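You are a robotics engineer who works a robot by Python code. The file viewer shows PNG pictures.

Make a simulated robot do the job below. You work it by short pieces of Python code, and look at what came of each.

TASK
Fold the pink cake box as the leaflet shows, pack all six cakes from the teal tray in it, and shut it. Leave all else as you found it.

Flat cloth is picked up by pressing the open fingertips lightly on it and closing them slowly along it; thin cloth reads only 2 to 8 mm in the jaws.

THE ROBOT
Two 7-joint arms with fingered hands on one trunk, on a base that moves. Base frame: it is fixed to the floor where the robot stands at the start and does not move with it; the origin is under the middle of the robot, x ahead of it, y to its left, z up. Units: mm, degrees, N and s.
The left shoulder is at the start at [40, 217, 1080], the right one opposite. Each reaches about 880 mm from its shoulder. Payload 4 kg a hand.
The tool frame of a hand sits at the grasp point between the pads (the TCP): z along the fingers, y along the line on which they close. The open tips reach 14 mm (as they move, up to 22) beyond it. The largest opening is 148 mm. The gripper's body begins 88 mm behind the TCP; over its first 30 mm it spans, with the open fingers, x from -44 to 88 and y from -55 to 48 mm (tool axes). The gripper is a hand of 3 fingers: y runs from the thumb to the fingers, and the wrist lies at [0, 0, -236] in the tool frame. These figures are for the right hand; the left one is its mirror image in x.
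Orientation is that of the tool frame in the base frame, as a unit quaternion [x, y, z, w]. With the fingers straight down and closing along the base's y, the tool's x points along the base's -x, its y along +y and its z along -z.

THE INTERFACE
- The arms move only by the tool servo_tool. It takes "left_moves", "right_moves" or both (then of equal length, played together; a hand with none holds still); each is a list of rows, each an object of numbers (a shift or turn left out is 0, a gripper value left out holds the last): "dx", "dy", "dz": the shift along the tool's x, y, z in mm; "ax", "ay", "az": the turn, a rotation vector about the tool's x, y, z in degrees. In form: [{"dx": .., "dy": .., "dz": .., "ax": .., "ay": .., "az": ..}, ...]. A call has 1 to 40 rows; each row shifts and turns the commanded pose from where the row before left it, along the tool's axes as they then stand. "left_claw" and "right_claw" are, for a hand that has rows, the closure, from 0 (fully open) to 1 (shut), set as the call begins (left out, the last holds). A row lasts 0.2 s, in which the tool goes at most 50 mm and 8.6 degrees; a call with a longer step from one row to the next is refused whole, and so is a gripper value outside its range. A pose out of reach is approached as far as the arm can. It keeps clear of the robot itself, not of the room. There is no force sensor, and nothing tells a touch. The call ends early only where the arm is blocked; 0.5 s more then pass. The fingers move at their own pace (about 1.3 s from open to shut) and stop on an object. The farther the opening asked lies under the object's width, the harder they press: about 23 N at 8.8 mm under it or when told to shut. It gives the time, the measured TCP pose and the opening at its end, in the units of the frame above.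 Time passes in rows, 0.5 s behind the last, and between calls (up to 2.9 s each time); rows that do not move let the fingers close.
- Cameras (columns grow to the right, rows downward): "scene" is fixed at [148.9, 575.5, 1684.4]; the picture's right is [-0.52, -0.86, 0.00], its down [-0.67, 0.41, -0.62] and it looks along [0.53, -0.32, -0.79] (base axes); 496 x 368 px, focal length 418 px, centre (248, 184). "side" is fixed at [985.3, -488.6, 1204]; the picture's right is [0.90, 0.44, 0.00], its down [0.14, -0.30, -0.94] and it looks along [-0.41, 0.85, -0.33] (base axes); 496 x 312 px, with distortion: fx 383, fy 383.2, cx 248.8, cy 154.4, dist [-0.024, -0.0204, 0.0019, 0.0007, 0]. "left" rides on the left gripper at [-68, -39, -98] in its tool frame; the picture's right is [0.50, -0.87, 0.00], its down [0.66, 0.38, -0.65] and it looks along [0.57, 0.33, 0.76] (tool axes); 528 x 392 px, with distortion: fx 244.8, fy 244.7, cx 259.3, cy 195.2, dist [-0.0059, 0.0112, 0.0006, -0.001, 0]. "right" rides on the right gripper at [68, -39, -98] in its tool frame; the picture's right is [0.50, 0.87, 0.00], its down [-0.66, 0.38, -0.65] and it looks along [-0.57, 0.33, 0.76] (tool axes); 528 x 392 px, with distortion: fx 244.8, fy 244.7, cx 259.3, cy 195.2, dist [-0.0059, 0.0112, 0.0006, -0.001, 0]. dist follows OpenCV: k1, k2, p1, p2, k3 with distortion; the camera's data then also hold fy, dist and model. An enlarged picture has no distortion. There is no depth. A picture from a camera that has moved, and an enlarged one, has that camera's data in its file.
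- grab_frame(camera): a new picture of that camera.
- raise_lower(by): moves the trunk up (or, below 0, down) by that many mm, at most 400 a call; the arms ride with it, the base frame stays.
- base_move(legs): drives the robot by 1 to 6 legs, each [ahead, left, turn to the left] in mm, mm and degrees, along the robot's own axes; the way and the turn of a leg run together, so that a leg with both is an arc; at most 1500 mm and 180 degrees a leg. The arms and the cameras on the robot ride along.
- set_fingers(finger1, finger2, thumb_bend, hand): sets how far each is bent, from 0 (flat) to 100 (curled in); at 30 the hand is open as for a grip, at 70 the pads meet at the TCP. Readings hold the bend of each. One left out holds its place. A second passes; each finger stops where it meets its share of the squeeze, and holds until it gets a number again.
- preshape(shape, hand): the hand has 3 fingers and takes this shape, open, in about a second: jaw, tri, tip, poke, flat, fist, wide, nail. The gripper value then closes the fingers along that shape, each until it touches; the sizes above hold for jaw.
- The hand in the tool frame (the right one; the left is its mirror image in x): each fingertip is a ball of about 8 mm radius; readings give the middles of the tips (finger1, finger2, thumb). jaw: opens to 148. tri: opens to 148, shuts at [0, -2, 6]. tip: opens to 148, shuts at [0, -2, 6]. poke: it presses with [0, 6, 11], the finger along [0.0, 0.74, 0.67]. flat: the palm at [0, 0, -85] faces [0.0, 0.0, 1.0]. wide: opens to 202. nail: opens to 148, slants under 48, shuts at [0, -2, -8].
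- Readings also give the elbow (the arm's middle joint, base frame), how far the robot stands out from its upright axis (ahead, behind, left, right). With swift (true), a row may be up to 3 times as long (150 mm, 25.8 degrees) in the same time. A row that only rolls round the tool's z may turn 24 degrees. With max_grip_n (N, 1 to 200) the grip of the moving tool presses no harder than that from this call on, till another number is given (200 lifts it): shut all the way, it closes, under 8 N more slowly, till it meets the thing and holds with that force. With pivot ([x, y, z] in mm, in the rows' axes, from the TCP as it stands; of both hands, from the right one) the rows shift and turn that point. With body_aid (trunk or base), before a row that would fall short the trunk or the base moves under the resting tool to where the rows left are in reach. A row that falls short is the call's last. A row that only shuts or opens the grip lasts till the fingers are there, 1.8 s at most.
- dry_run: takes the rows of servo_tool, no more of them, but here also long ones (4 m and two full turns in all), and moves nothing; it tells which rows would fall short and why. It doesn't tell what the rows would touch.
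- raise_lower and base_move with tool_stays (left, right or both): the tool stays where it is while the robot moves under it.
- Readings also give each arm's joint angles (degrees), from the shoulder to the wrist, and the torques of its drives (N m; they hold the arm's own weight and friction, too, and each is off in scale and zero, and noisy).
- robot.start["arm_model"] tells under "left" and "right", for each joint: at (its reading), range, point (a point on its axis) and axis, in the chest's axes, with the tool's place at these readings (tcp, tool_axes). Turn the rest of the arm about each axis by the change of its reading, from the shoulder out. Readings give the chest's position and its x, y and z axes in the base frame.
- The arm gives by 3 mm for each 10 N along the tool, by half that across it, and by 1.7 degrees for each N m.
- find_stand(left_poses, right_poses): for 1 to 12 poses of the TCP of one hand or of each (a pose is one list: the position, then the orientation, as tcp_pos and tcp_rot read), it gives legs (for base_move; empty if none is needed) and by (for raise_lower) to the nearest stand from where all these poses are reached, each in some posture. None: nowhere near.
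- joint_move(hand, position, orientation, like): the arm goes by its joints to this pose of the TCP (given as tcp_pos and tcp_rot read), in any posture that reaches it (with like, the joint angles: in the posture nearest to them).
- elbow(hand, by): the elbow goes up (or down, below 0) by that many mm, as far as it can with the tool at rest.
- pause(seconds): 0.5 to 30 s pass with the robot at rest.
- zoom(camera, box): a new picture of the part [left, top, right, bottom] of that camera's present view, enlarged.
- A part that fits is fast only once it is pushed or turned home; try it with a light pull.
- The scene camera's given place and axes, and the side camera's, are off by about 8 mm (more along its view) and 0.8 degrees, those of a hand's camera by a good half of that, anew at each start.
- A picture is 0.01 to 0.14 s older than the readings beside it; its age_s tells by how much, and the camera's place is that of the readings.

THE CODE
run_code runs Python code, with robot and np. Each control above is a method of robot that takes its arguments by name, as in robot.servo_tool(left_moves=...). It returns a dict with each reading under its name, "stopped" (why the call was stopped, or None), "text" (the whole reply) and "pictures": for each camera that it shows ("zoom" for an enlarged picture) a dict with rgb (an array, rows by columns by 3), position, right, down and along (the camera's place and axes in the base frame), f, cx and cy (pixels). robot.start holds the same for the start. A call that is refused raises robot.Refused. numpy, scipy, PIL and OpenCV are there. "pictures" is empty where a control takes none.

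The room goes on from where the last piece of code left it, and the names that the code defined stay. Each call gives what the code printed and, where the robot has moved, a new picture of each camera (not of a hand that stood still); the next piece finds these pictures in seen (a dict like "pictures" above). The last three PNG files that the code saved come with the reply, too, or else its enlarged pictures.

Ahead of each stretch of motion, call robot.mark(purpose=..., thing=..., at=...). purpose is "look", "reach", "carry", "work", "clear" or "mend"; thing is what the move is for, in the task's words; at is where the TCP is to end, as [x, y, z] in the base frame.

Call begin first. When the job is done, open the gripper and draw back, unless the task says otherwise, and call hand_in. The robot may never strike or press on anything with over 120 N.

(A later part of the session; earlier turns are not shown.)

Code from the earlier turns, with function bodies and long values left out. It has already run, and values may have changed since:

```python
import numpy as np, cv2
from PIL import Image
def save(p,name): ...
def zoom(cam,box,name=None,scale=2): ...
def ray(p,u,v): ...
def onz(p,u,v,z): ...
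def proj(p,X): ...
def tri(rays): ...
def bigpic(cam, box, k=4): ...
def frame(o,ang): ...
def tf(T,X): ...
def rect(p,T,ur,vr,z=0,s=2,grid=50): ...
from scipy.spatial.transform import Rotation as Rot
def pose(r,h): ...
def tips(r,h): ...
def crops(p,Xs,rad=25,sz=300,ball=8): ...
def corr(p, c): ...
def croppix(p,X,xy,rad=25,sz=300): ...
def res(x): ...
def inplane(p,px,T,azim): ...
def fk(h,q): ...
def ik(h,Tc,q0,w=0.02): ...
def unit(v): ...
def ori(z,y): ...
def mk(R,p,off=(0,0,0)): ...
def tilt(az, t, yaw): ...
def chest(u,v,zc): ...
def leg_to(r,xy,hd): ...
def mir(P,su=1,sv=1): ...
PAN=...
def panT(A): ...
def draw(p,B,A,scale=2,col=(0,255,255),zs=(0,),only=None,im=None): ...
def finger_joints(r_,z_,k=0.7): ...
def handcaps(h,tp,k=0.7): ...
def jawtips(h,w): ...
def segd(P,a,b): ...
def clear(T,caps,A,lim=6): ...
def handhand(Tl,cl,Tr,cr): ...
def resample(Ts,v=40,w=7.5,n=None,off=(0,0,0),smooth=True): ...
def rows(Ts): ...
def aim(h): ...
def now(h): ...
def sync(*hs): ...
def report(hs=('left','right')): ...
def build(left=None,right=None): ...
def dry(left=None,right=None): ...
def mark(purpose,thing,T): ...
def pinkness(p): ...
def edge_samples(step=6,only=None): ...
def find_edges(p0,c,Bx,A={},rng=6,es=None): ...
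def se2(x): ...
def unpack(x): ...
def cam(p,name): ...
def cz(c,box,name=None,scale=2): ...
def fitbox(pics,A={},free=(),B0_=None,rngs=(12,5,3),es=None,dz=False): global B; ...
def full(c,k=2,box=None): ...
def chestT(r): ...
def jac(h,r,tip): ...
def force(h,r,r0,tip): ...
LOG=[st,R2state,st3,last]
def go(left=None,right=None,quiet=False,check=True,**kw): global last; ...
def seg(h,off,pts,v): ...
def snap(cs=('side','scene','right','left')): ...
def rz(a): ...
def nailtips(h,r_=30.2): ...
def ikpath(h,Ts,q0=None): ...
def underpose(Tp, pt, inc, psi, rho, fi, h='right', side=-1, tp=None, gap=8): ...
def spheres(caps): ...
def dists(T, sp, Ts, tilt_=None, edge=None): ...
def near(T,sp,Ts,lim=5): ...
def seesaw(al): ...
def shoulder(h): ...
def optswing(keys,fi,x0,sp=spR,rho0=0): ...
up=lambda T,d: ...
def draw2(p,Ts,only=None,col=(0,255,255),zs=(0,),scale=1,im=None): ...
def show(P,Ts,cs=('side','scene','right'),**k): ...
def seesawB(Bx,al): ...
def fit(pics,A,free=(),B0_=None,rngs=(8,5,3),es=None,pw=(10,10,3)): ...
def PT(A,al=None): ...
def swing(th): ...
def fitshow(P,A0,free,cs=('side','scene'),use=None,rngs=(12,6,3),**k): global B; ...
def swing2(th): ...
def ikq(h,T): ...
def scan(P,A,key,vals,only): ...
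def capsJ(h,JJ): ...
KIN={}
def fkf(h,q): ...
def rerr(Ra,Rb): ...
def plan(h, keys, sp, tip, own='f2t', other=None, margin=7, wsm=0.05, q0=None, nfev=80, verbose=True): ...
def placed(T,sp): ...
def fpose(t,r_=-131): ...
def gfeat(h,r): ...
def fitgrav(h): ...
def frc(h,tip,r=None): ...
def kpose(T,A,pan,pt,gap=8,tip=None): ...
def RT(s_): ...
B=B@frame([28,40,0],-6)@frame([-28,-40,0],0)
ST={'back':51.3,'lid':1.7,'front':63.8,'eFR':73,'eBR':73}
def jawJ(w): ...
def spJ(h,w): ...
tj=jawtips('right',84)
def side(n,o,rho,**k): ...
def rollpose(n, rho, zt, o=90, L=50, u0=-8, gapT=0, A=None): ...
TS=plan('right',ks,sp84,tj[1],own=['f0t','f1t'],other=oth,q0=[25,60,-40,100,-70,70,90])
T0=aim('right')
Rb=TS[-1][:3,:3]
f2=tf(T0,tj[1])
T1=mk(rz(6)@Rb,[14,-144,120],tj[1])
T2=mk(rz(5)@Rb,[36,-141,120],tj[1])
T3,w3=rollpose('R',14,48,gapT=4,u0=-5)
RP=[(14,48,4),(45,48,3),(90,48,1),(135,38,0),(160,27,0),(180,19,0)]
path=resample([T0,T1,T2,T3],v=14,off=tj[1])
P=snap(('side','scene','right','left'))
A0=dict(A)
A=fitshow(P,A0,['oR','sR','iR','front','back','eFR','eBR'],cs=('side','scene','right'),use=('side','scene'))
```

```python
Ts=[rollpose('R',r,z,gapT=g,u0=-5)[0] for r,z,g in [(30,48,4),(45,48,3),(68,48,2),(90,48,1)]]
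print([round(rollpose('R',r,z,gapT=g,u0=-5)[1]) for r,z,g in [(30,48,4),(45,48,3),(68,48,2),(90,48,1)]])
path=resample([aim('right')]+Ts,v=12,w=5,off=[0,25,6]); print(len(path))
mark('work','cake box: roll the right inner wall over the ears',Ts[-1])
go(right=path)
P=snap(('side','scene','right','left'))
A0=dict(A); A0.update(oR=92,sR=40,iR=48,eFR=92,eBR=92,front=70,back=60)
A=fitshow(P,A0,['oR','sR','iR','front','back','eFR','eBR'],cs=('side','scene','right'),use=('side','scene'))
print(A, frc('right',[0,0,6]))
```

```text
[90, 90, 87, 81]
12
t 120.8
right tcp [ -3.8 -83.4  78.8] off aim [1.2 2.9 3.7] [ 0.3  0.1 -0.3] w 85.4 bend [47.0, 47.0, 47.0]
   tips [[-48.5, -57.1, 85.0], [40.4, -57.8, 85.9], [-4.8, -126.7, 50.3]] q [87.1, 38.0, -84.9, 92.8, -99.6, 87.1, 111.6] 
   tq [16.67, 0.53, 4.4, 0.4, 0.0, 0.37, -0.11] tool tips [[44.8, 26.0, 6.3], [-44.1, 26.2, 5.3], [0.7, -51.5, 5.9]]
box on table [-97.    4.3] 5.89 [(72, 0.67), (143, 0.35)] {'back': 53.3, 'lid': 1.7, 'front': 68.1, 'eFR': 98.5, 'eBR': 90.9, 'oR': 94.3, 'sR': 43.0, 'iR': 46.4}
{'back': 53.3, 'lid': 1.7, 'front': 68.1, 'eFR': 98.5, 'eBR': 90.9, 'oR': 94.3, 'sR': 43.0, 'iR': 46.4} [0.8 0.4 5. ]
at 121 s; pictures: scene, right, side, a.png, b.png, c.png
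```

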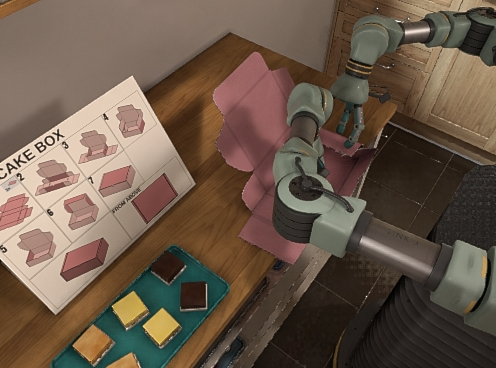

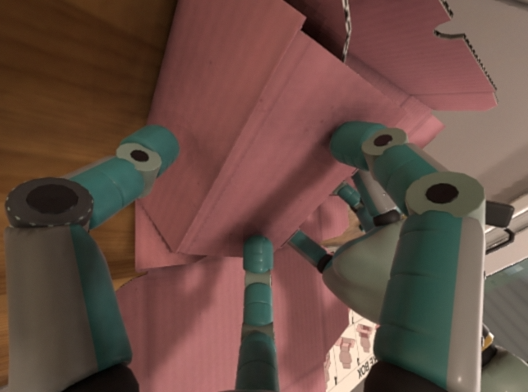

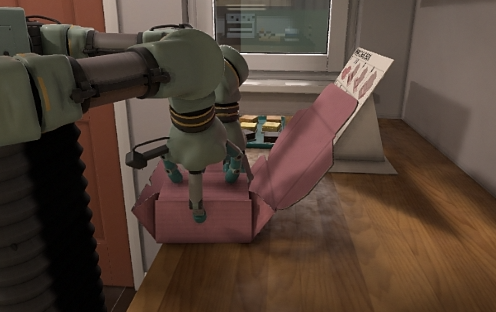

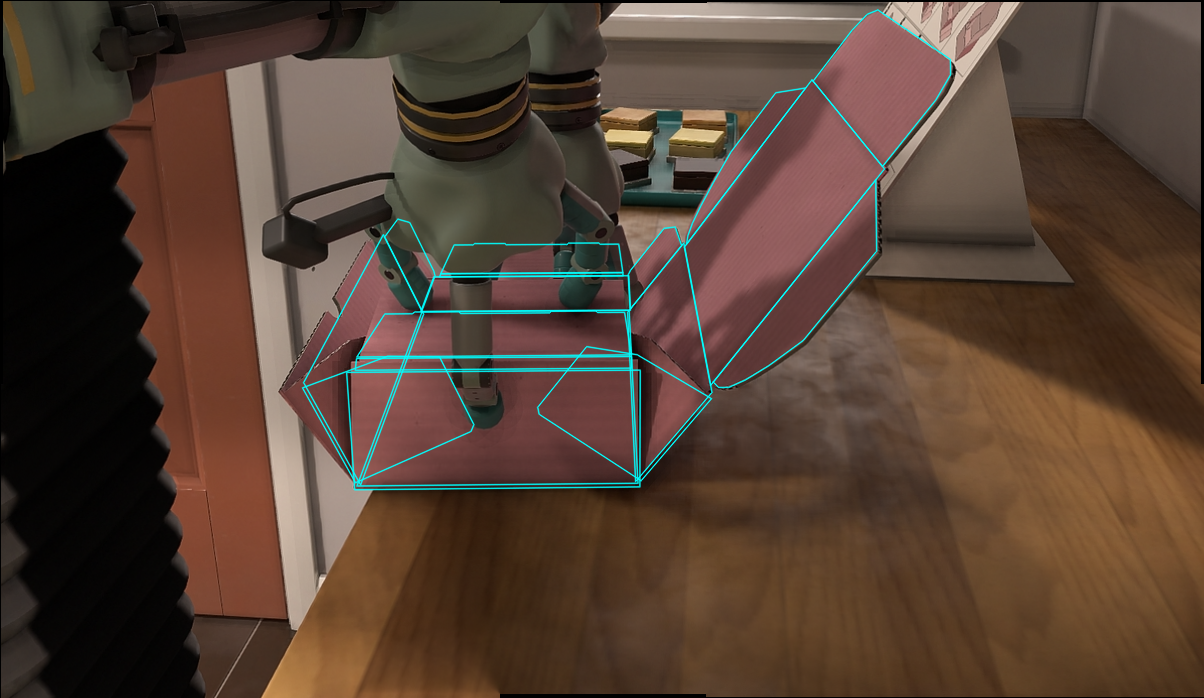

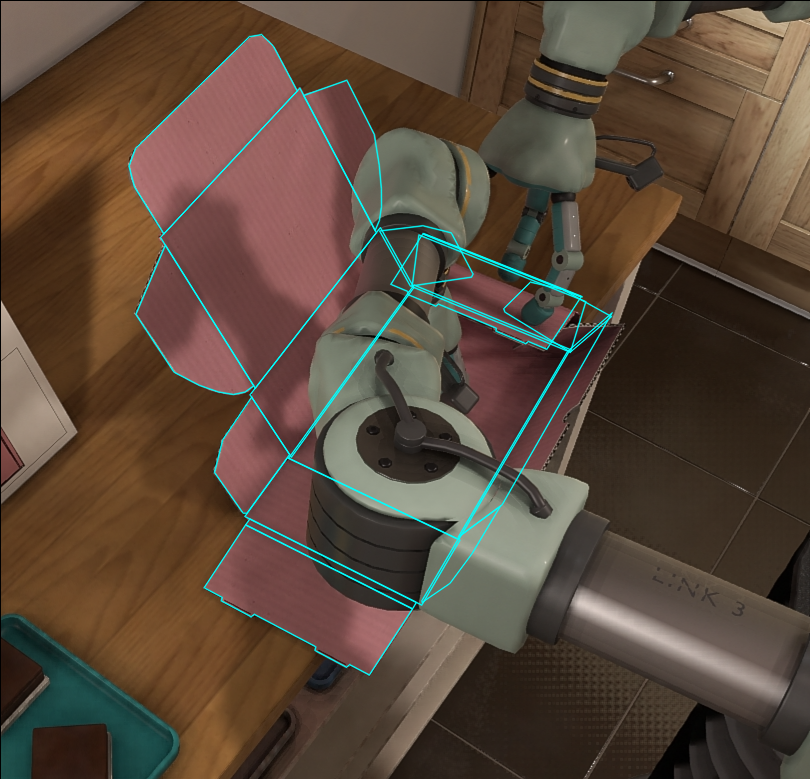

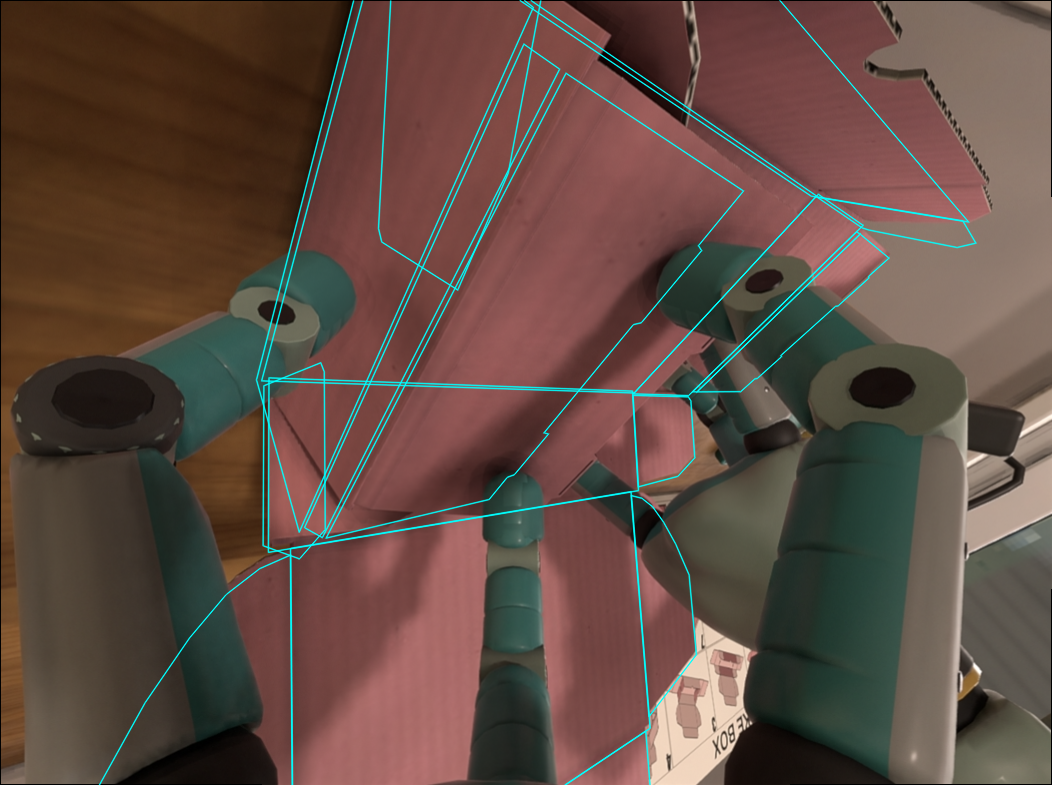

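```python
A0=dict(A); A0.update(oR=104,sR=25,iR=38,eFR=115,eBR=115,front=56,back=53)
A=fitshow(P,A0,['oR','sR','iR','front','back','eFR','eBR'],cs=('side','scene','right'),use=('side','scene','right'),rngs=(12,8,5,3))
print(A, frc('right',[0,25,6]))
Ts_=panT(A)
print(near(now('right'),spJ('right',85),Ts_,6))
print(PAN['eFR'])
```

```text
box on table [-97.2   4.2] 5.91 [(64, 0.63), (148, 0.39), (55, 1.5)] {'back': 53.2, 'lid': 1.7, 'front': 55.2, 'eFR': 117.3, 'eBR': 100.2, 'oR': 135.1, 'sR': -2.1, 'iR': 6.7}
{'back': 53.2, 'lid': 1.7, 'front': 55.2, 'eFR': 117.3, 'eBR': 100.2, 'oR': 135.1, 'sR': -2.1, 'iR': 6.7} [0.8 0.3 5. ]
{}
('front', (0, -114), (0, -1), [(-79, -114), (-141, -114), (-138, -161), (-126, -185), (-82, -185), (-79, -182)])
at 121 s; pictures: a.png, b.png, c.png
```

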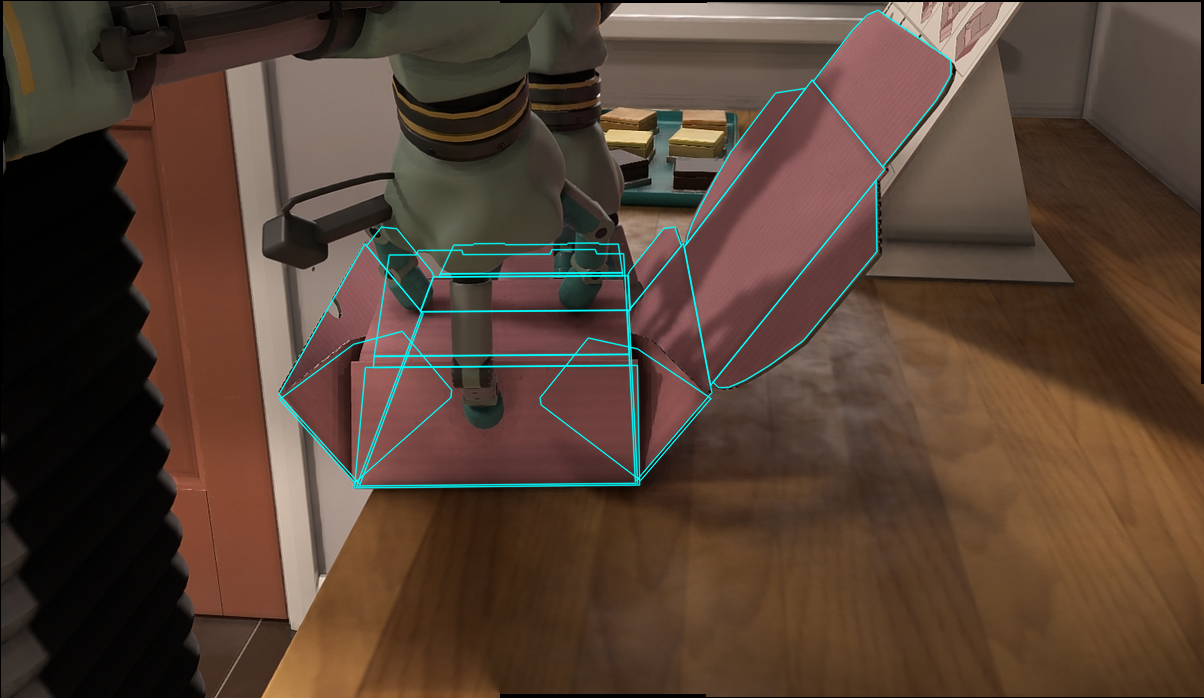

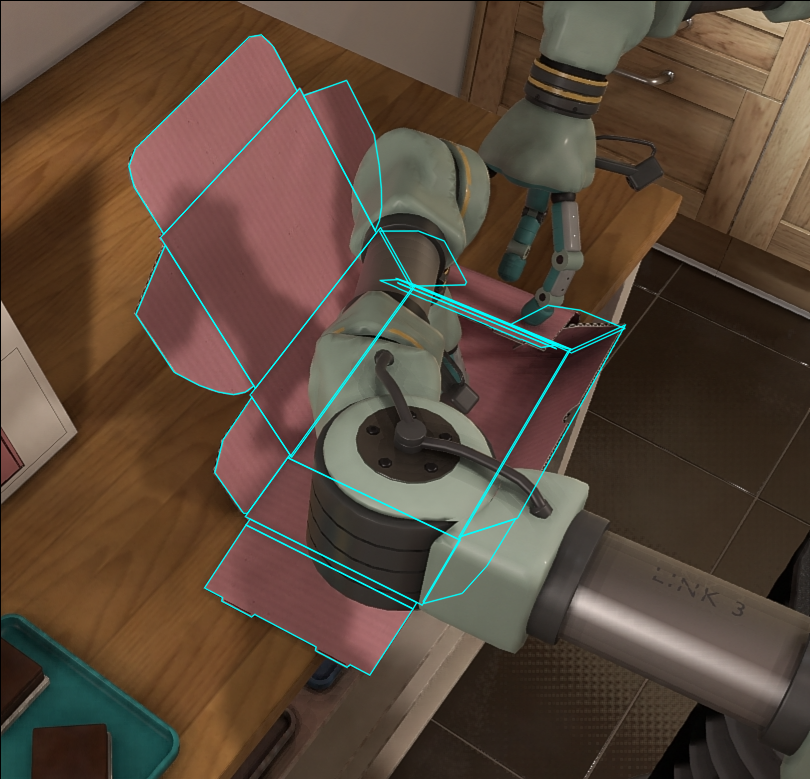

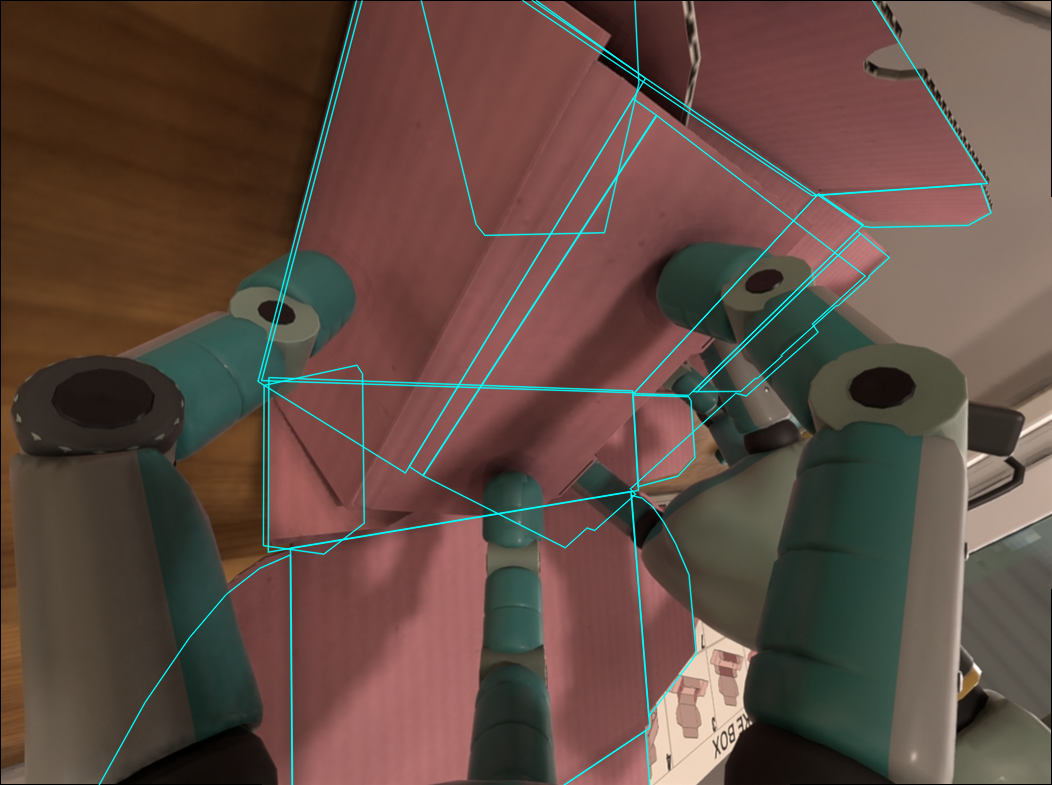

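```python
print(PAN['oR'],PAN['sR'],PAN['iR'])
for o in (100,105,110,115,120):
    Tq=panT(dict(A,oR=o))['oR']; pts=np.array([tf(Tq,[-76,-184.5,-3]),tf(Tq,[76,-184.5,-3])])
    print(o,proj(P['right'],pts).round(0).tolist(),proj(P['side'],pts).round(0).tolist())
c1=cz('side',[120,150,290,260],'a.png'); c2=cz('scene',[310,115,390,185],'b.png')
```

```text
('base', (0, -116.5), (0, -1), [(-77, -116.5), (77, -116.5), (77, -184.5), (-77, -184.5)]) ('oR', (0, -184.5), (0, -1), [(-72.5, -184.5), (72.5, -184.5), (72.5, -191), (-72.5, -191)]) ('sR', (0, -191), (0, -1), [(-72.5, -191), (72.5, -191), (70, -256.5), (54, -256.5), (53, -259.5), (27, -259.5), (26, -256.5), (-26, -256.5), (-27, -259.5), (-53, -259.5), (-54, -256.5), (-70, -256.5)])
100 [[763.0, -1210.0], [586.0, -949.0]] [[-164.0, 1033.0], [-65.0, 1103.0]]
105 [[762.0, -1184.0], [588.0, -929.0]] [[-157.0, 1028.0], [-58.0, 1098.0]]
110 [[761.0, -1159.0], [589.0, -909.0]] [[-151.0, 1024.0], [-52.0, 1094.0]]
115 [[760.0, -1134.0], [590.0, -890.0]] [[-145.0, 1021.0], [-46.0, 1090.0]]
120 [[758.0, -1110.0], [591.0, -872.0]] [[-139.0, 1018.0], [-41.0, 1087.0]]
at 121 s; pictures: a.png, b.png
```

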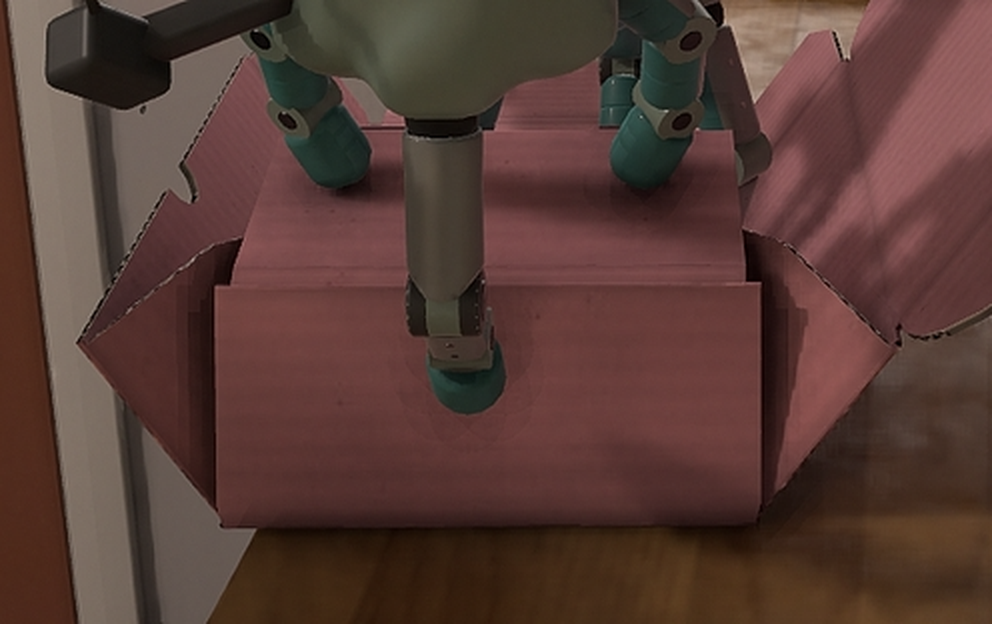

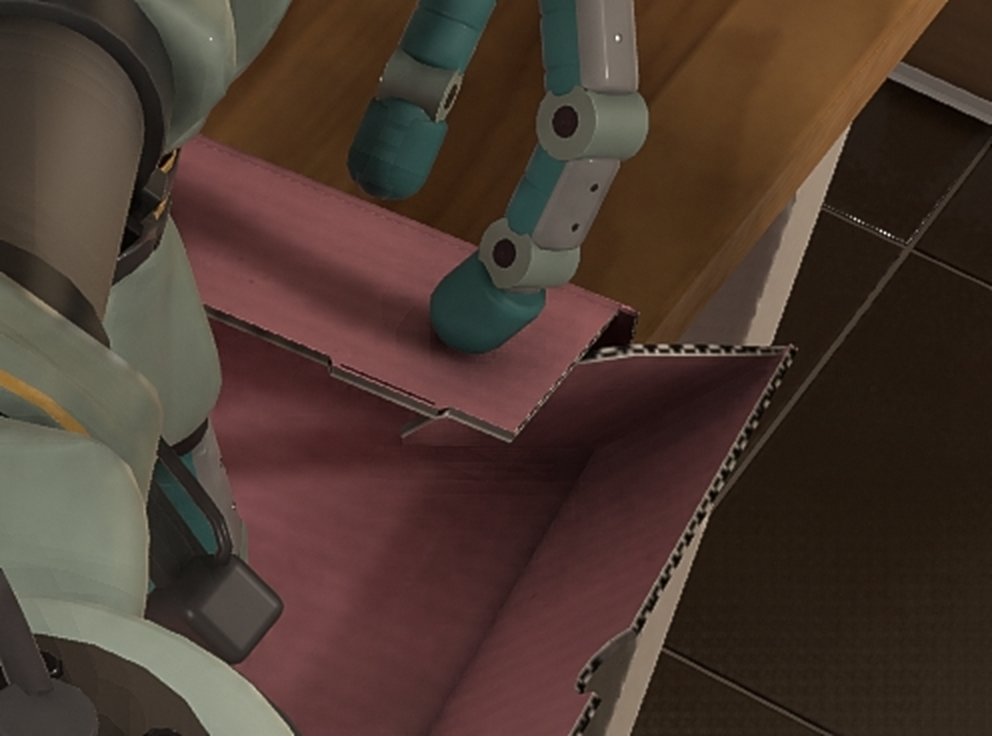

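```python
from scipy.optimize import least_squares
def ptfit(obs,A0,free,prior=1e-3):
    def res(x):
        A_=dict(A0); A_.update(zip(free,x)); Ts=panT(A_)
        return np.r_[np.concatenate([(proj(c,tf(B@Ts[n],[p[0],p[1],-1.5]))-uv)/c['f']*np.linalg.norm(tf(B@Ts[n],[p[0],p[1],-1.5])-c['position']) for c,n,p,uv in obs]),prior*(x-np.array([A0.get(k,0) for k in free]))]
    r=least_squares(res,[A0.get(k,0) for k in free],loss='soft_l1'); A_=dict(A0); A_.update(zip(free,r.x.round(1).tolist())); print('res mm',r.fun[:2*len(obs)].reshape(-1,2).round(1).tolist()); return A_
obs=[(c2,'front',(-143,-114),(793,349)),(c2,'eFR',(-138,-161),(632,349)),(c2,'iR',(-70,-256.5),(514,437)),(c2,'oR',(-77,-184.5),(635,313)),
(c1,'oR',(-77,-184.5),(217,286)),(c1,'oR',(77,-184.5),(761,284)),(c1,'front',(-143,-114),(80,342)),(c1,'back',(143,-114),(897,347)),(c1,'eFR',(-138,-161),(210,245)),(c1,'eBR',(138,-161),(780,243)),(c1,'iR',(-70,-256.5),(283,131)),(c1,'iR',(70,-256.5),(731,130))]
A=ptfit(obs,dict(A,oR=110,sR=25,iR=30),['oR','sR','iR','front','back','eFR','eBR'],prior=0.03); print(A)
for n,c in zip('ab',(c1,c2)): Image.fromarray(draw2(c,panT(A))).save(n+'.png')
Image.fromarray(draw2(P['right'],panT(A))).save('c.png')
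Ts_=panT(A)
for n in ('eFR','eBR','iR','oR'): print(n,tf(Ts_[n],np.c_[np.array(PAN[n][3],float),np.full(len(PAN[n][3]),-1.5)]).round(0).tolist())
```

```text
res mm [[-219.4, -16.4], [-122.8, -1.1], [-139.0, -62.9], [-199.5, 12.7], [-54.2, -25.7], [-247.9, -25.5], [-33.0, -11.9], [-249.3, -30.5], [-124.9, 3.7], [-152.8, 0.2], [-88.1, 1.5], [-237.9, 1.1]]
{'back': -23.1, 'lid': 1.7, 'front': -37.7, 'eFR': 143.0, 'eBR': 73.8, 'oR': 203.8, 'sR': 265.5, 'iR': 14.7}
eFR [[-78.0, -114.0, -3.0], [-127.0, -114.0, -41.0], [-142.0, -76.0, -17.0], [-142.0, -57.0, 2.0], [-107.0, -57.0, 29.0], [-103.0, -60.0, 29.0]]
eBR [[79.0, -114.0, -3.0], [136.0, -114.0, -27.0], [151.0, -127.0, 16.0], [149.0, -134.0, 42.0], [108.0, -134.0, 59.0], [104.0, -133.0, 57.0]]
iR [[-72.0, -52.0, -23.0], [72.0, -52.0, -23.0], [70.0, -16.0, 31.0], [54.0, -16.0, 31.0], [53.0, -14.0, 34.0], [27.0, -14.0, 34.0], [26.0, -16.0, 31.0], [-26.0, -16.0, 31.0], [-27.0, -14.0, 34.0], [-53.0, -14.0, 34.0], [-54.0, -16.0, 31.0], [-70.0, -16.0, 31.0]]
oR [[-77.0, -116.0, -2.0], [77.0, -116.0, -2.0], [77.0, -54.0, -29.0], [-77.0, -54.0, -29.0]]
at 121 s; pictures: a.png, b.png, c.png
```

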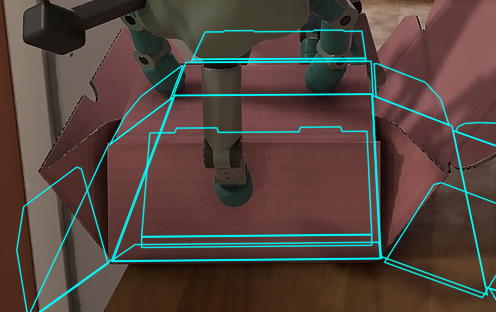

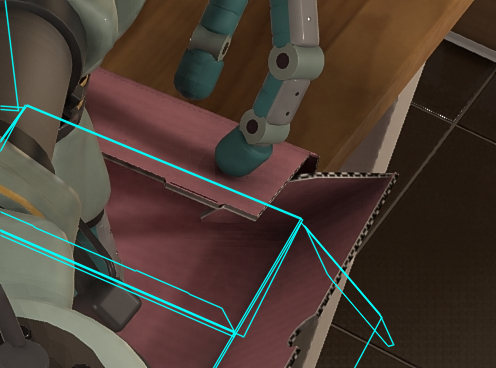

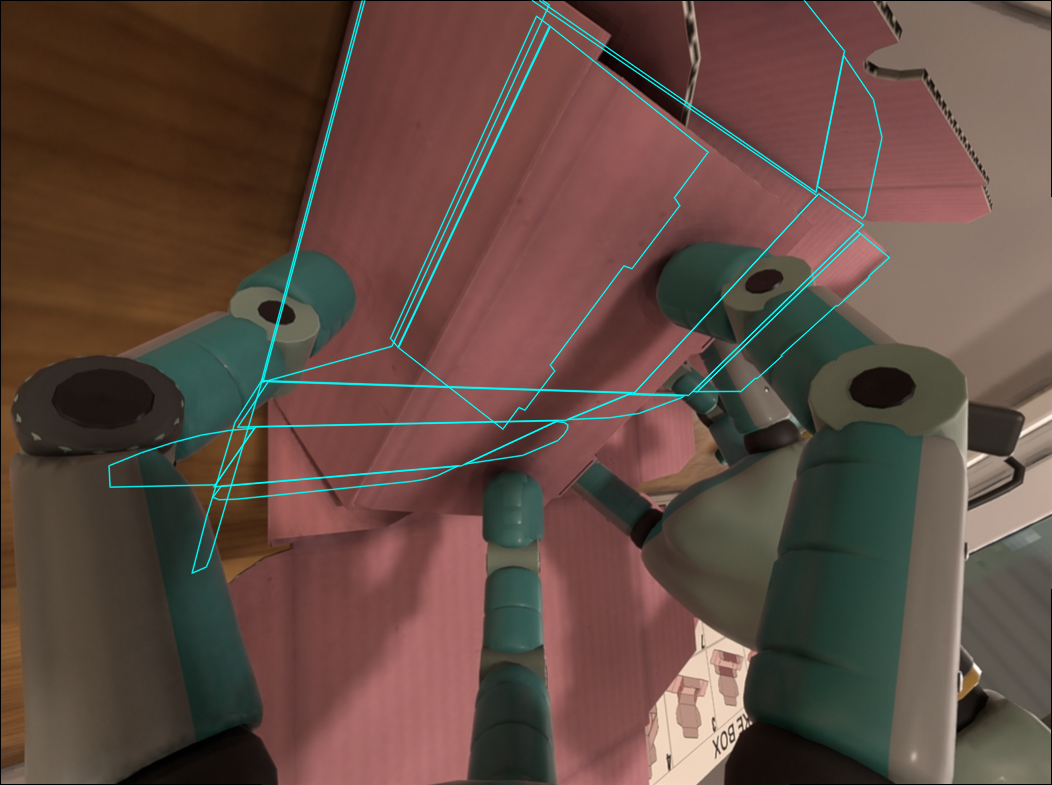

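```python
obs2=[(c,n,p,np.array(uv)/2) for c,n,p,uv in obs]
A=ptfit(obs2,dict(ST,oR=110,sR=25,iR=30,eFR=120,eBR=120,front=55,back=53),['oR','sR','iR','front','back','eFR','eBR'],prior=0.03); print(A)
for n,c in zip('ab',(c1,c2)): Image.fromarray(draw2(c,panT(A),scale=2)).save(n+'.png')
Image.fromarray(draw2(P['right'],panT(A))).save('c.png')
Ts_=panT(A)
def corners(Ts_,n): return tf(Ts_[n],np.c_[np.array(PAN[n][3],float),np.full(len(PAN[n][3]),-1.5)])
for n in ('eFR','eBR','iR','oR'): print(n,corners(Ts_,n).round(0).tolist())
```

```text
res mm [[-0.0, -0.5], [0.4, 0.0], [-0.9, -1.3], [-0.6, 0.2], [0.7, 0.9], [0.5, 0.2], [0.1, 1.5], [0.4, -0.6], [0.5, 1.3], [-0.0, 0.7], [0.1, 0.6], [1.0, 0.0]]
{'back': 55.1, 'lid': 1.7, 'front': 57.3, 'eFR': 136.2, 'eBR': 130.9, 'oR': 107.8, 'sR': 37.1, 'iR': 21.1}
eFR [[-78.0, -114.0, 1.0], [-111.0, -114.0, 53.0], [-82.0, -80.0, 68.0], [-62.0, -63.0, 67.0], [-38.0, -63.0, 30.0], [-38.0, -65.0, 26.0]]
eBR [[78.0, -114.0, 1.0], [113.0, -114.0, 52.0], [82.0, -83.0, 70.0], [61.0, -68.0, 70.0], [35.0, -68.0, 34.0], [36.0, -69.0, 30.0]]
iR [[-72.0, -90.0, 67.0], [72.0, -90.0, 67.0], [70.0, -27.0, 83.0], [54.0, -27.0, 83.0], [53.0, -24.0, 84.0], [27.0, -24.0, 84.0], [26.0, -27.0, 83.0], [-26.0, -27.0, 83.0], [-27.0, -24.0, 84.0], [-53.0, -24.0, 84.0], [-54.0, -27.0, 83.0], [-70.0, -27.0, 83.0]]
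oR [[-77.0, -116.0, -2.0], [77.0, -116.0, -2.0], [77.0, -96.0, 63.0], [-77.0, -96.0, 63.0]]
at 121 s; pictures: a.png, b.png, c.png
```

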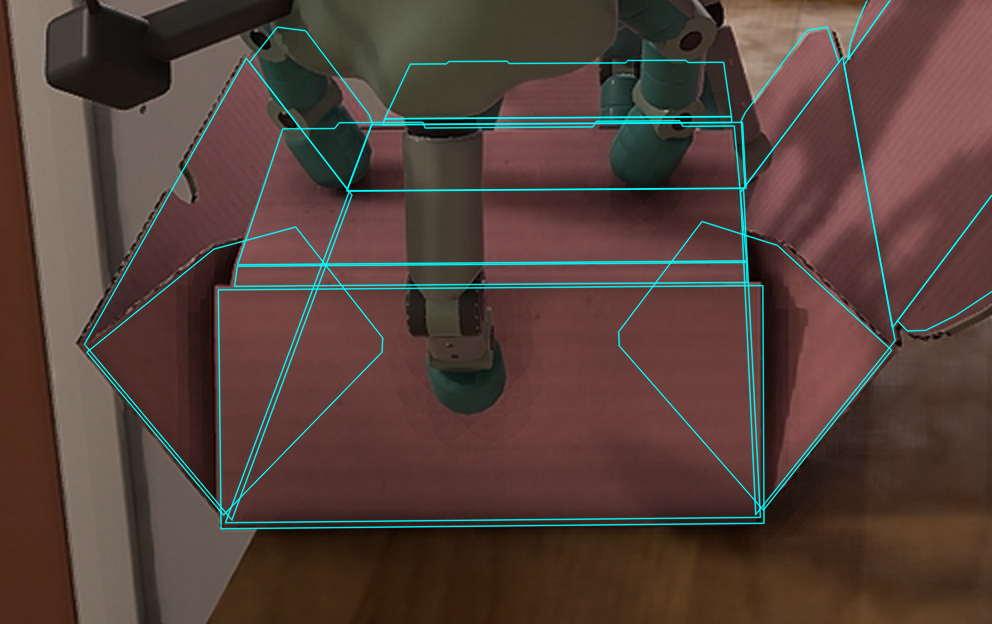

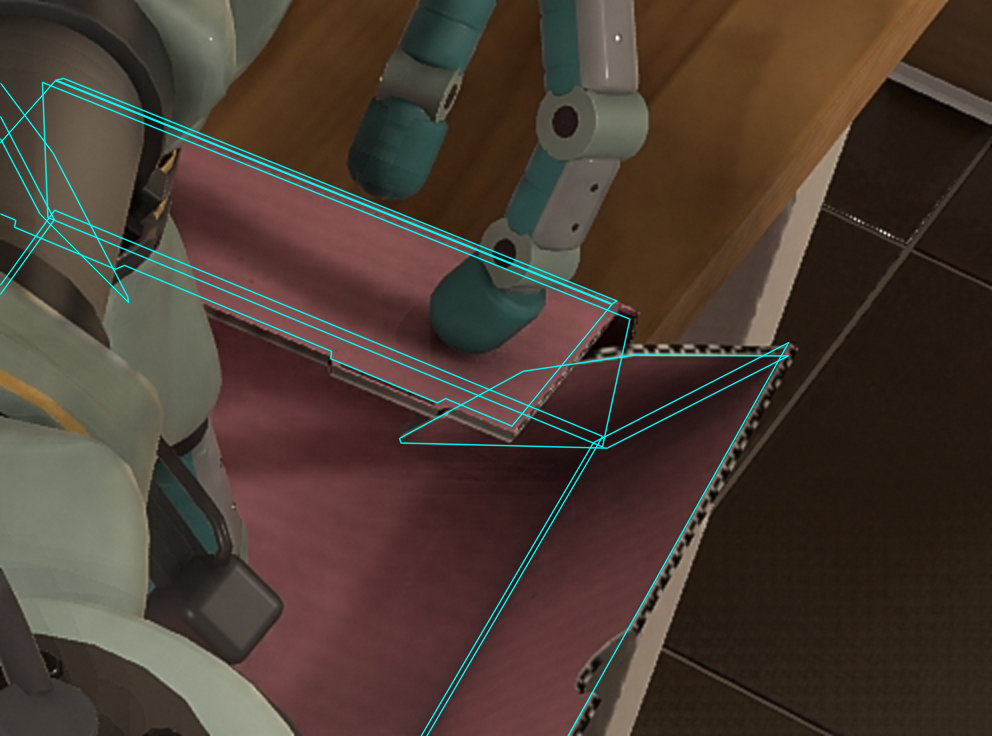

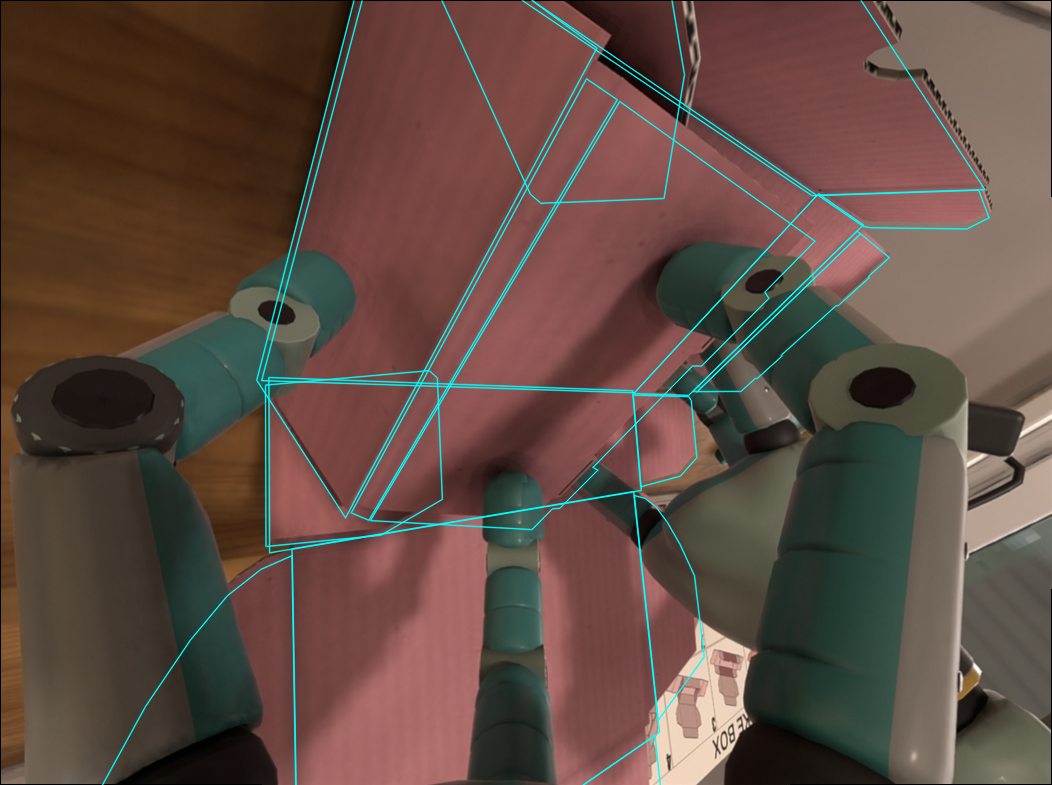

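```python
import re
for r_,z_ in [(8,6),(27,6),(50,6),(82,6),(96,-2),(109,-12),(-10,3)]:
    print(r_,np.round(finger_joints(r_,z_,0.55),0).tolist())
# bends seen so far
seenb=set()
for r in LOG:
    for h in ('left','right'):
        if h+'_bend' in r and r[h+'_shape']=='jaw':
            t=np.array(r[h+'_fingertips'][2]); seenb.add((r[h+'_bend'][2],round(float(-t[1])),round(float(t[2]))))
print(sorted(seenb))
print(robot.start['text'][:3000])
```

```text
8 [[38.0, -86.0], [38.0, -38.0], [22.0, -8.0], [8.0, 6.0]]
27 [[38.0, -86.0], [53.0, -40.0], [41.0, -9.0], [27.0, 6.0]]
50 [[38.0, -86.0], [64.0, -45.0], [59.0, -12.0], [50.0, 6.0]]
82 [[38.0, -86.0], [60.0, -43.0], [74.0, -12.0], [82.0, 6.0]]
96 [[38.0, -86.0], [65.0, -47.0], [85.0, -19.0], [96.0, -2.0]]
109 [[38.0, -86.0], [71.0, -51.0], [95.0, -27.0], [109.0, -12.0]]
-10 [[38.0, -86.0], [21.0, -41.0], [3.0, -12.0], [-10.0, 3.0]]
[(30.0, 82, 5), (30.0, 83, 6), (42.0, 58, 6), (43.0, 58, 6), (44.0, 58, 6), (47.0, 50, 5), (47.0, 51, 6), (47.0, 52, 6), (51.0, 44, 6), (59.0, 27, 6), (59.0, 28, 5), (59.0, 28, 6), (59.0, 29, 5), (59.0, 29, 6), (60.0, 27, 6), (60.0, 28, 6), (67.0, 14, 6), (68.0, 12, 6)]
t: 0.0
left_tcp_pos: [371.4, 262.0, 1051.0]
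left_tcp_rot: [-0.001, 1.0, -0.001, -0.002]
left_width: 147.7
left_shape: jaw
left_bend: [30.0, 30.0, 30.0]
left_fingertips: [[-71.1, 40.9, 5.1], [71.0, 40.9, 6.4], [0.0, -82.6, 6.0]]
left_joint angles: [117.1, 54.3, -82.4, 118.4, -112.9, 137.0, -72.1]
left_joint torques: [11.56, -4.04, 5.68, -2.9, -0.08, 0.02, -0.03]
left_elbow: [247.8, 496.8, 1192.3]
right_tcp_pos: [444.7, -84.1, 1047.0]
right_tcp_rot: [0.002, 1.0, 0.0, -0.001]
right_width: 148.0
right_shape: jaw
right_bend: [30.0, 30.0, 30.0]
right_fingertips: [[71.5, 41.3, 6.6], [-70.8, 40.9, 6.5], [0.0, -82.2, 5.4]]
right_joint angles: [111.9, 24.9, -82.6, 99.3, -113.3, 128.5, 122.3]
right_joint torques: [17.64, -0.54, 6.16, -2.63, 0.33, 0.09, -0.16]
right_elbow: [355.0, -345.3, 1212.6]
trunk travel left (down, up): [-250.0, 256.0]
robot x, y, heading: [2.0, 0.9, -0.3]
stands out: [527.0, 276.0, 565.0, 407.0]
chest position: [5.2, 1.3, 1079.0]
chest axes: [[1.0, 0.0, -0.0042], [0.0, 1.0, -0.0009], [0.0042, 0.0009, 1.0]]
at 121 s; pictures: none, as the robot has not moved
```

```python
ST.update(front=57.3,back=55.1); AR=dict(A)
def Rlow(h,pitch,pair,yaw=0):
    # hand points across the box (left hand: -v), pitched down; pair = the two fingers that are lowest
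    sg=-1 if h=='left' else 1; sx=1 if h=='right' else -1; p=np.radians(pitch)
    z=np.array([0,sg*np.cos(p),-np.sin(p)]); R=ori(z,[0,0,-1])
    az=np.radians([30,150,-90]); e=np.c_[sx*np.cos(az),np.sin(az)]; d=unit(e[list(pair)].sum(0)); a=np.degrees(np.arctan2(d[1],d[0]))
    return rz(yaw)@R@Rot.from_euler('z',90-a,degrees=True).as_matrix()
def zt_(r_): return 6 if r_<=82 else -86+np.sqrt(102**2-(r_-38)**2)
def tipsr(h,r_):
    sx=1 if h=='right' else -1; return np.array([[sx*r_*.866,r_/2,zt_(r_)],[-sx*r_*.866,r_/2,zt_(r_)],[0,-r_,zt_(r_)]])
def spr(h,r_): J=finger_joints(r_,zt_(r_),0.55); return spheres(capsJ(h,[J,J,J]))
def lowpose(h,pitch,pair,r_,v,z,u=0): return mk(Rlow(h,pitch,pair),[u,v,z],tipsr(h,r_)[list(pair)].mean(0))
for pair in [(1,2),(0,1)]:
    Tq=lowpose('left',20,pair,120,170,16); Tm=mk(Rot.from_rotvec(Rot.from_matrix(Tq[:3,:3]@aim('left')[:3,:3].T).as_rotvec()/2).as_matrix()@aim('left')[:3,:3],[10,150,130])
    pth=resample([aim('left'),up(aim('left'),70),Tm,lowpose('left',20,pair,120,215,30),Tq,lowpose('left',20,pair,55,80,45),lowpose('left',10,pair,82,110,90),lowpose('left',10,pair,30,110,68)],v=40)
    q=ikpath('left',pth); print(pair,len(pth)); print(q[::3]); print(tf(Tq,tipsr('left',120)).round(0))
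```

```text
(1, 2) 23
[[  87.   13.  -95.   79. -123.  101.  126.    0.]
 [  95.   16.  -96.   66. -117.  105.  107.    0.]
 [  93.   27.  -87.   73. -109.  107.  115.    0.]
 [  85.   39.  -75.   86.  -99.  102.  132.    0.]
 [  73.   47.  -64.   90.  -88.   90.  143.    0.]
 [  56.   52.  -55.   93.  -76.   75.  150.    0.]
 [  49.   46.  -54.   96.  -74.   60.  160.    0.]
 [  47.   46.  -46.   97.  -67.   61.  158.    0.]]
[[   0.  108.  185.]
 [ 104.  170.   16.]
 [-104.  170.   16.]]
(0, 1) 34
[[  87.   13.  -95.   79. -123.  101.  126.    0.]
 [  95.   17.  -97.   66. -117.  106.  106.    0.]
 [  97.   26.  -95.   87. -123.   98.  105.    0.]
 [  98.   35.  -95.  107. -130.   90.  103.    0.]
 [  98.   44.  -95.  122. -138.   81.   98.    0.]
 [  95.   53.  -95.  130. -143.   66.   88.    0.]
 [  91.   61.  -98.  129. -138.   43.   71.    0.]
 [  98.   63. -114.  122. -109.   13.   35.    0.]
 [  69.   64.  -81.  111.  -60.   32.  -49.    0.]
 [  61.   58.  -72.   97.  -53.   54.  -90.    0.]
 [  64.   47.  -76.   97.  -58.   45.  -81.    0.]
 [  54.   50.  -66.   94.  -47.   53.  -98.    0.]]
[[ 104.  170.   16.]
 [-104.  170.   16.]
 [   0.  108.  185.]]
at 121 s; pictures: none, as the robot has not moved
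```

```python
print(KIN['left'][6])
PL=(1,2)
def push_angle(T,sp,A_,n,a0,a1,step=1,sel=None):
    # smallest angle >= a0 of panel n at which the hand is free of it
    for a in np.arange(a0,a1,step):
        Ts=panT(dict(A_,**{n:a})); ns,D=dists(T,sp,{k:Ts[k] for k in (sel or [n])})
        if D[:-1].min()>0: return a
    return a1
Acur=dict(AR); eF=eB=0
seq=[(120,215,30),(120,172,17)]
T_=lowpose('left',20,PL,120,172,17)
print('open',near(T_,spr('left',120),panT(Acur),8), near(T_,spr('left',110),panT(Acur),8))
for r_ in (110,100,90,82,70,60,54):
    eF=push_angle(T_,spr('left',r_),Acur,'eFL',eF,175); eB=push_angle(T_,spr('left',r_),Acur,'eBL',eB,175); Acur.update(eFL=eF,eBL=eB)
    print(r_,tf(T_,tipsr('left',r_))[1].round(0),eF,eB,near(T_,spr('left',r_),panT(Acur),4))
p0=tf(T_,tipsr('left',54))[1]
for v,z in [(125,42),(110,44),(95,44),(82,43),(74,43)]:
    T2_=lowpose('left',20,PL,54,v,z)
    eF=push_angle(T2_,spr('left',54),Acur,'eFL',eF,175); eB=push_angle(T2_,spr('left',54),Acur,'eBL',eB,175); Acur.update(eFL=eF,eBL=eB)
    print(v,z,eF,eB,near(T2_,spr('left',54),panT(Acur),4))
for r_ in (60,66,72,78):
    eF=push_angle(T2_,spr('left',r_),Acur,'eFL',eF,175); eB=push_angle(T2_,spr('left',r_),Acur,'eBL',eB,175); Acur.update(eFL=eF,eBL=eB)
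    print(r_,tf(T2_,tipsr('left',r_))[1].round(0),eF,eB,near(T2_,spr('left',r_),panT(Acur),4))
```

```text
[[ -66.  170.]
 [ -23.  147.]
 [-147.  147.]
 [   2.  144.]
 [-164.  164.]
 [-164.  164.]
 [-172.  172.]]
open {('f2m', 'eFL'): -7.0, ('f2t', 'eFL'): -8.6, ('f1m', 'eBL'): -5.8, ('f1t', 'eBL'): -8.0} {('f2m', 'eFL'): -0.8, ('f2t', 'eFL'): -8.7, ('f1m', 'eBL'): 0.3, ('f1t', 'eBL'): -8.0}
110 [ 95. 159.  18.] 32 33 {('f2p', 'eFL'): 2.2, ('f2m', 'eFL'): 0.3, ('f1p', 'eBL'): 2.8, ('f1m', 'eBL'): 0.7}
100 [ 87. 149.  19.] 38 39 {('f2p', 'eFL'): 1.8, ('f2m', 'eFL'): 0.3, ('f1p', 'eBL'): 2.5, ('f1m', 'eBL'): 0.6}
90 [ 78. 141.  22.] 44 45 {('f2p', 'eFL'): 3.0, ('f2m', 'eFL'): 0.2, ('f2t', 'eFL'): 1.7, ('f1p', 'eBL'): 3.8, ('f1m', 'eBL'): 0.3, ('f1t', 'eBL'): 1.6}
82 [ 71. 136.  24.] 59 60 {('f2t', 'eFL'): 0.1, ('f1t', 'eBL'): 0.2}
70 [ 61. 134.  30.] 72 72 {('f2t', 'eFL'): 0.3, ('f1t', 'eBL'): 0.1}
60 [ 52. 132.  34.] 78 78 {('f2t', 'eFL'): 0.1, ('f1t', 'eBL'): 0.0}
54 [ 47. 131.  37.] 81 81 {('f2t', 'eFL'): 0.4, ('f1t', 'eBL'): 0.3}
125 42 89 89 {('f2t', 'eFL'): 0.7, ('f1t', 'eBL'): 0.6}
110 44 106 106 {('f2t', 'eFL'): 0.2, ('f1t', 'eBL'): 0.4}
95 44 122 122 {('f2t', 'eFL'): 0.4, ('f1t', 'eBL'): 0.9}
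82 43 133 133 {('f2t', 'eFL'): 0.3, ('f1t', 'eBL'): 0.8}
74 43 139 138 {('f2t', 'eFL'): 1.0, ('f1t', 'eBL'): 0.5}
60 [52. 75. 40.] 142 142 {('f2t', 'eFL'): 0.2, ('f1t', 'eBL'): 0.8}
66 [57. 76. 37.] 147 146 {('f2t', 'eFL'): 0.7, ('f1t', 'eBL'): 0.5}
72 [62. 77. 35.] 152 151 {('f2t', 'eFL'): 0.5, ('f1t', 'eBL'): 0.4}
78 [68. 78. 32.] 158 157 {('f2t', 'eFL'): 0.3, ('f1t', 'eBL'): 0.4}
at 121 s; pictures: none, as the robot has not moved
```

```python
Tpre=lowpose('left',20,PL,120,224,30)
T0=aim('left'); Tm=mk(Rot.from_rotvec(Rot.from_matrix(Tpre[:3,:3]@T0[:3,:3].T).as_rotvec()*0.45).as_matrix()@T0[:3,:3],[12,125,110])
pth=resample([T0,up(T0,16),up(T0,60),Tm,Tpre],v=[8,30,42,42])
print(len(pth),[near(T,spr('left',28),panT(AR),6) for T in pth[3:]])
mark('reach','cake box: the two left ears',Tpre)
go(left=pth)
last=robot.set_fingers(finger2=8,thumb_bend=8,hand='left'); LOG.append(last); report()
print(frc('right',[0,25,6]))
P=snap(('side','scene','left'))
show(P,PT(AR),('side','scene','left'))
```

```text
20 [{('f0t', 'base'): 0.9, ('f1t', 'base'): 0.9, ('f2t', 'base'): 0.9, ('f0t', 'table'): 3.9, ('f1t', 'table'): 3.9, ('f2t', 'table'): 3.9}, {('f1m', 'back'): 5.4}, {('f1m', 'back'): -1.8, ('f1t', 'back'): 0.2, ('f1m', 'lid'): 1.2, ('f1t', 'lid'): 5.2}, {('f1m', 'back'): 3.7, ('f1t', 'back'): -2.4, ('f1p', 'lid'): 2.9, ('f1m', 'lid'): -5.3, ('f1t', 'lid'): -3.3}, {('f1m', 'lid'): 1.9, ('f1t', 'lid'): 3.9}, {}, {}, {}, {}, {}, {}, {}, {}, {}, {}, {}, {}]
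t 126.1
left tcp [ -1.7 180.7  77.2] off aim [-1.7  1.  -0.5] [-0.3  0.   0.5] w 40.0 bend [59.0, 59.0, 59.0]
   tips [[-2.0, 165.8, 101.9], [22.3, 179.7, 62.3], [-26.2, 179.3, 61.8]] q [45.8, 53.9, -47.3, 95.8, -70.7, 68.2, 152.5] 
   tq [12.5, 7.5, 6.65, 2.17, 0.63, 0.13, -0.07] tool tips [[-24.7, 13.8, 5.7], [23.8, 14.0, 6.2], [0.0, -28.3, 6.3]]
left tcp [ -1.  181.2  79.1] off aim [-1.   1.6  1.4] [-0.3  0.   0.5] w 93.4 bend [59.0, 22.0, 34.0]
   tips [[-1.2, 166.3, 103.8], [79.0, 198.2, 35.1], [-80.2, 196.1, 36.5]] q [45.8, 53.9, -47.3, 95.7, -70.7, 68.3, 152.4] 
   tq [12.24, 8.13, 6.51, 2.34, 0.67, 0.11, 0.01] tool tips [[-24.7, 13.8, 5.7], [80.7, 46.0, -0.5], [-0.2, -91.1, -0.3]]
right tcp [ -4.4 -83.3  77.1] off aim [1.1 2.8 2. ] [ 0.  -0.  -0.2] w 84.5 bend [47.0, 47.0, 47.0]
   tips [[-47.2, -58.2, 83.6], [39.6, -58.4, 82.5], [-5.4, -126.7, 48.8]] q [87.0, 38.1, -85.0, 92.9, -99.8, 86.9, 111.7] 
   tq [17.31, 0.75, 5.95, 0.36, 0.43, -0.1, -0.02] tool tips [[42.9, 25.1, 5.3], [-43.9, 24.9, 6.5], [0.7, -51.5, 5.9]]
[-0.1 -0.7  2.3]
at 128 s; pictures: scene, left, side, a.png, b.png, c.png
```

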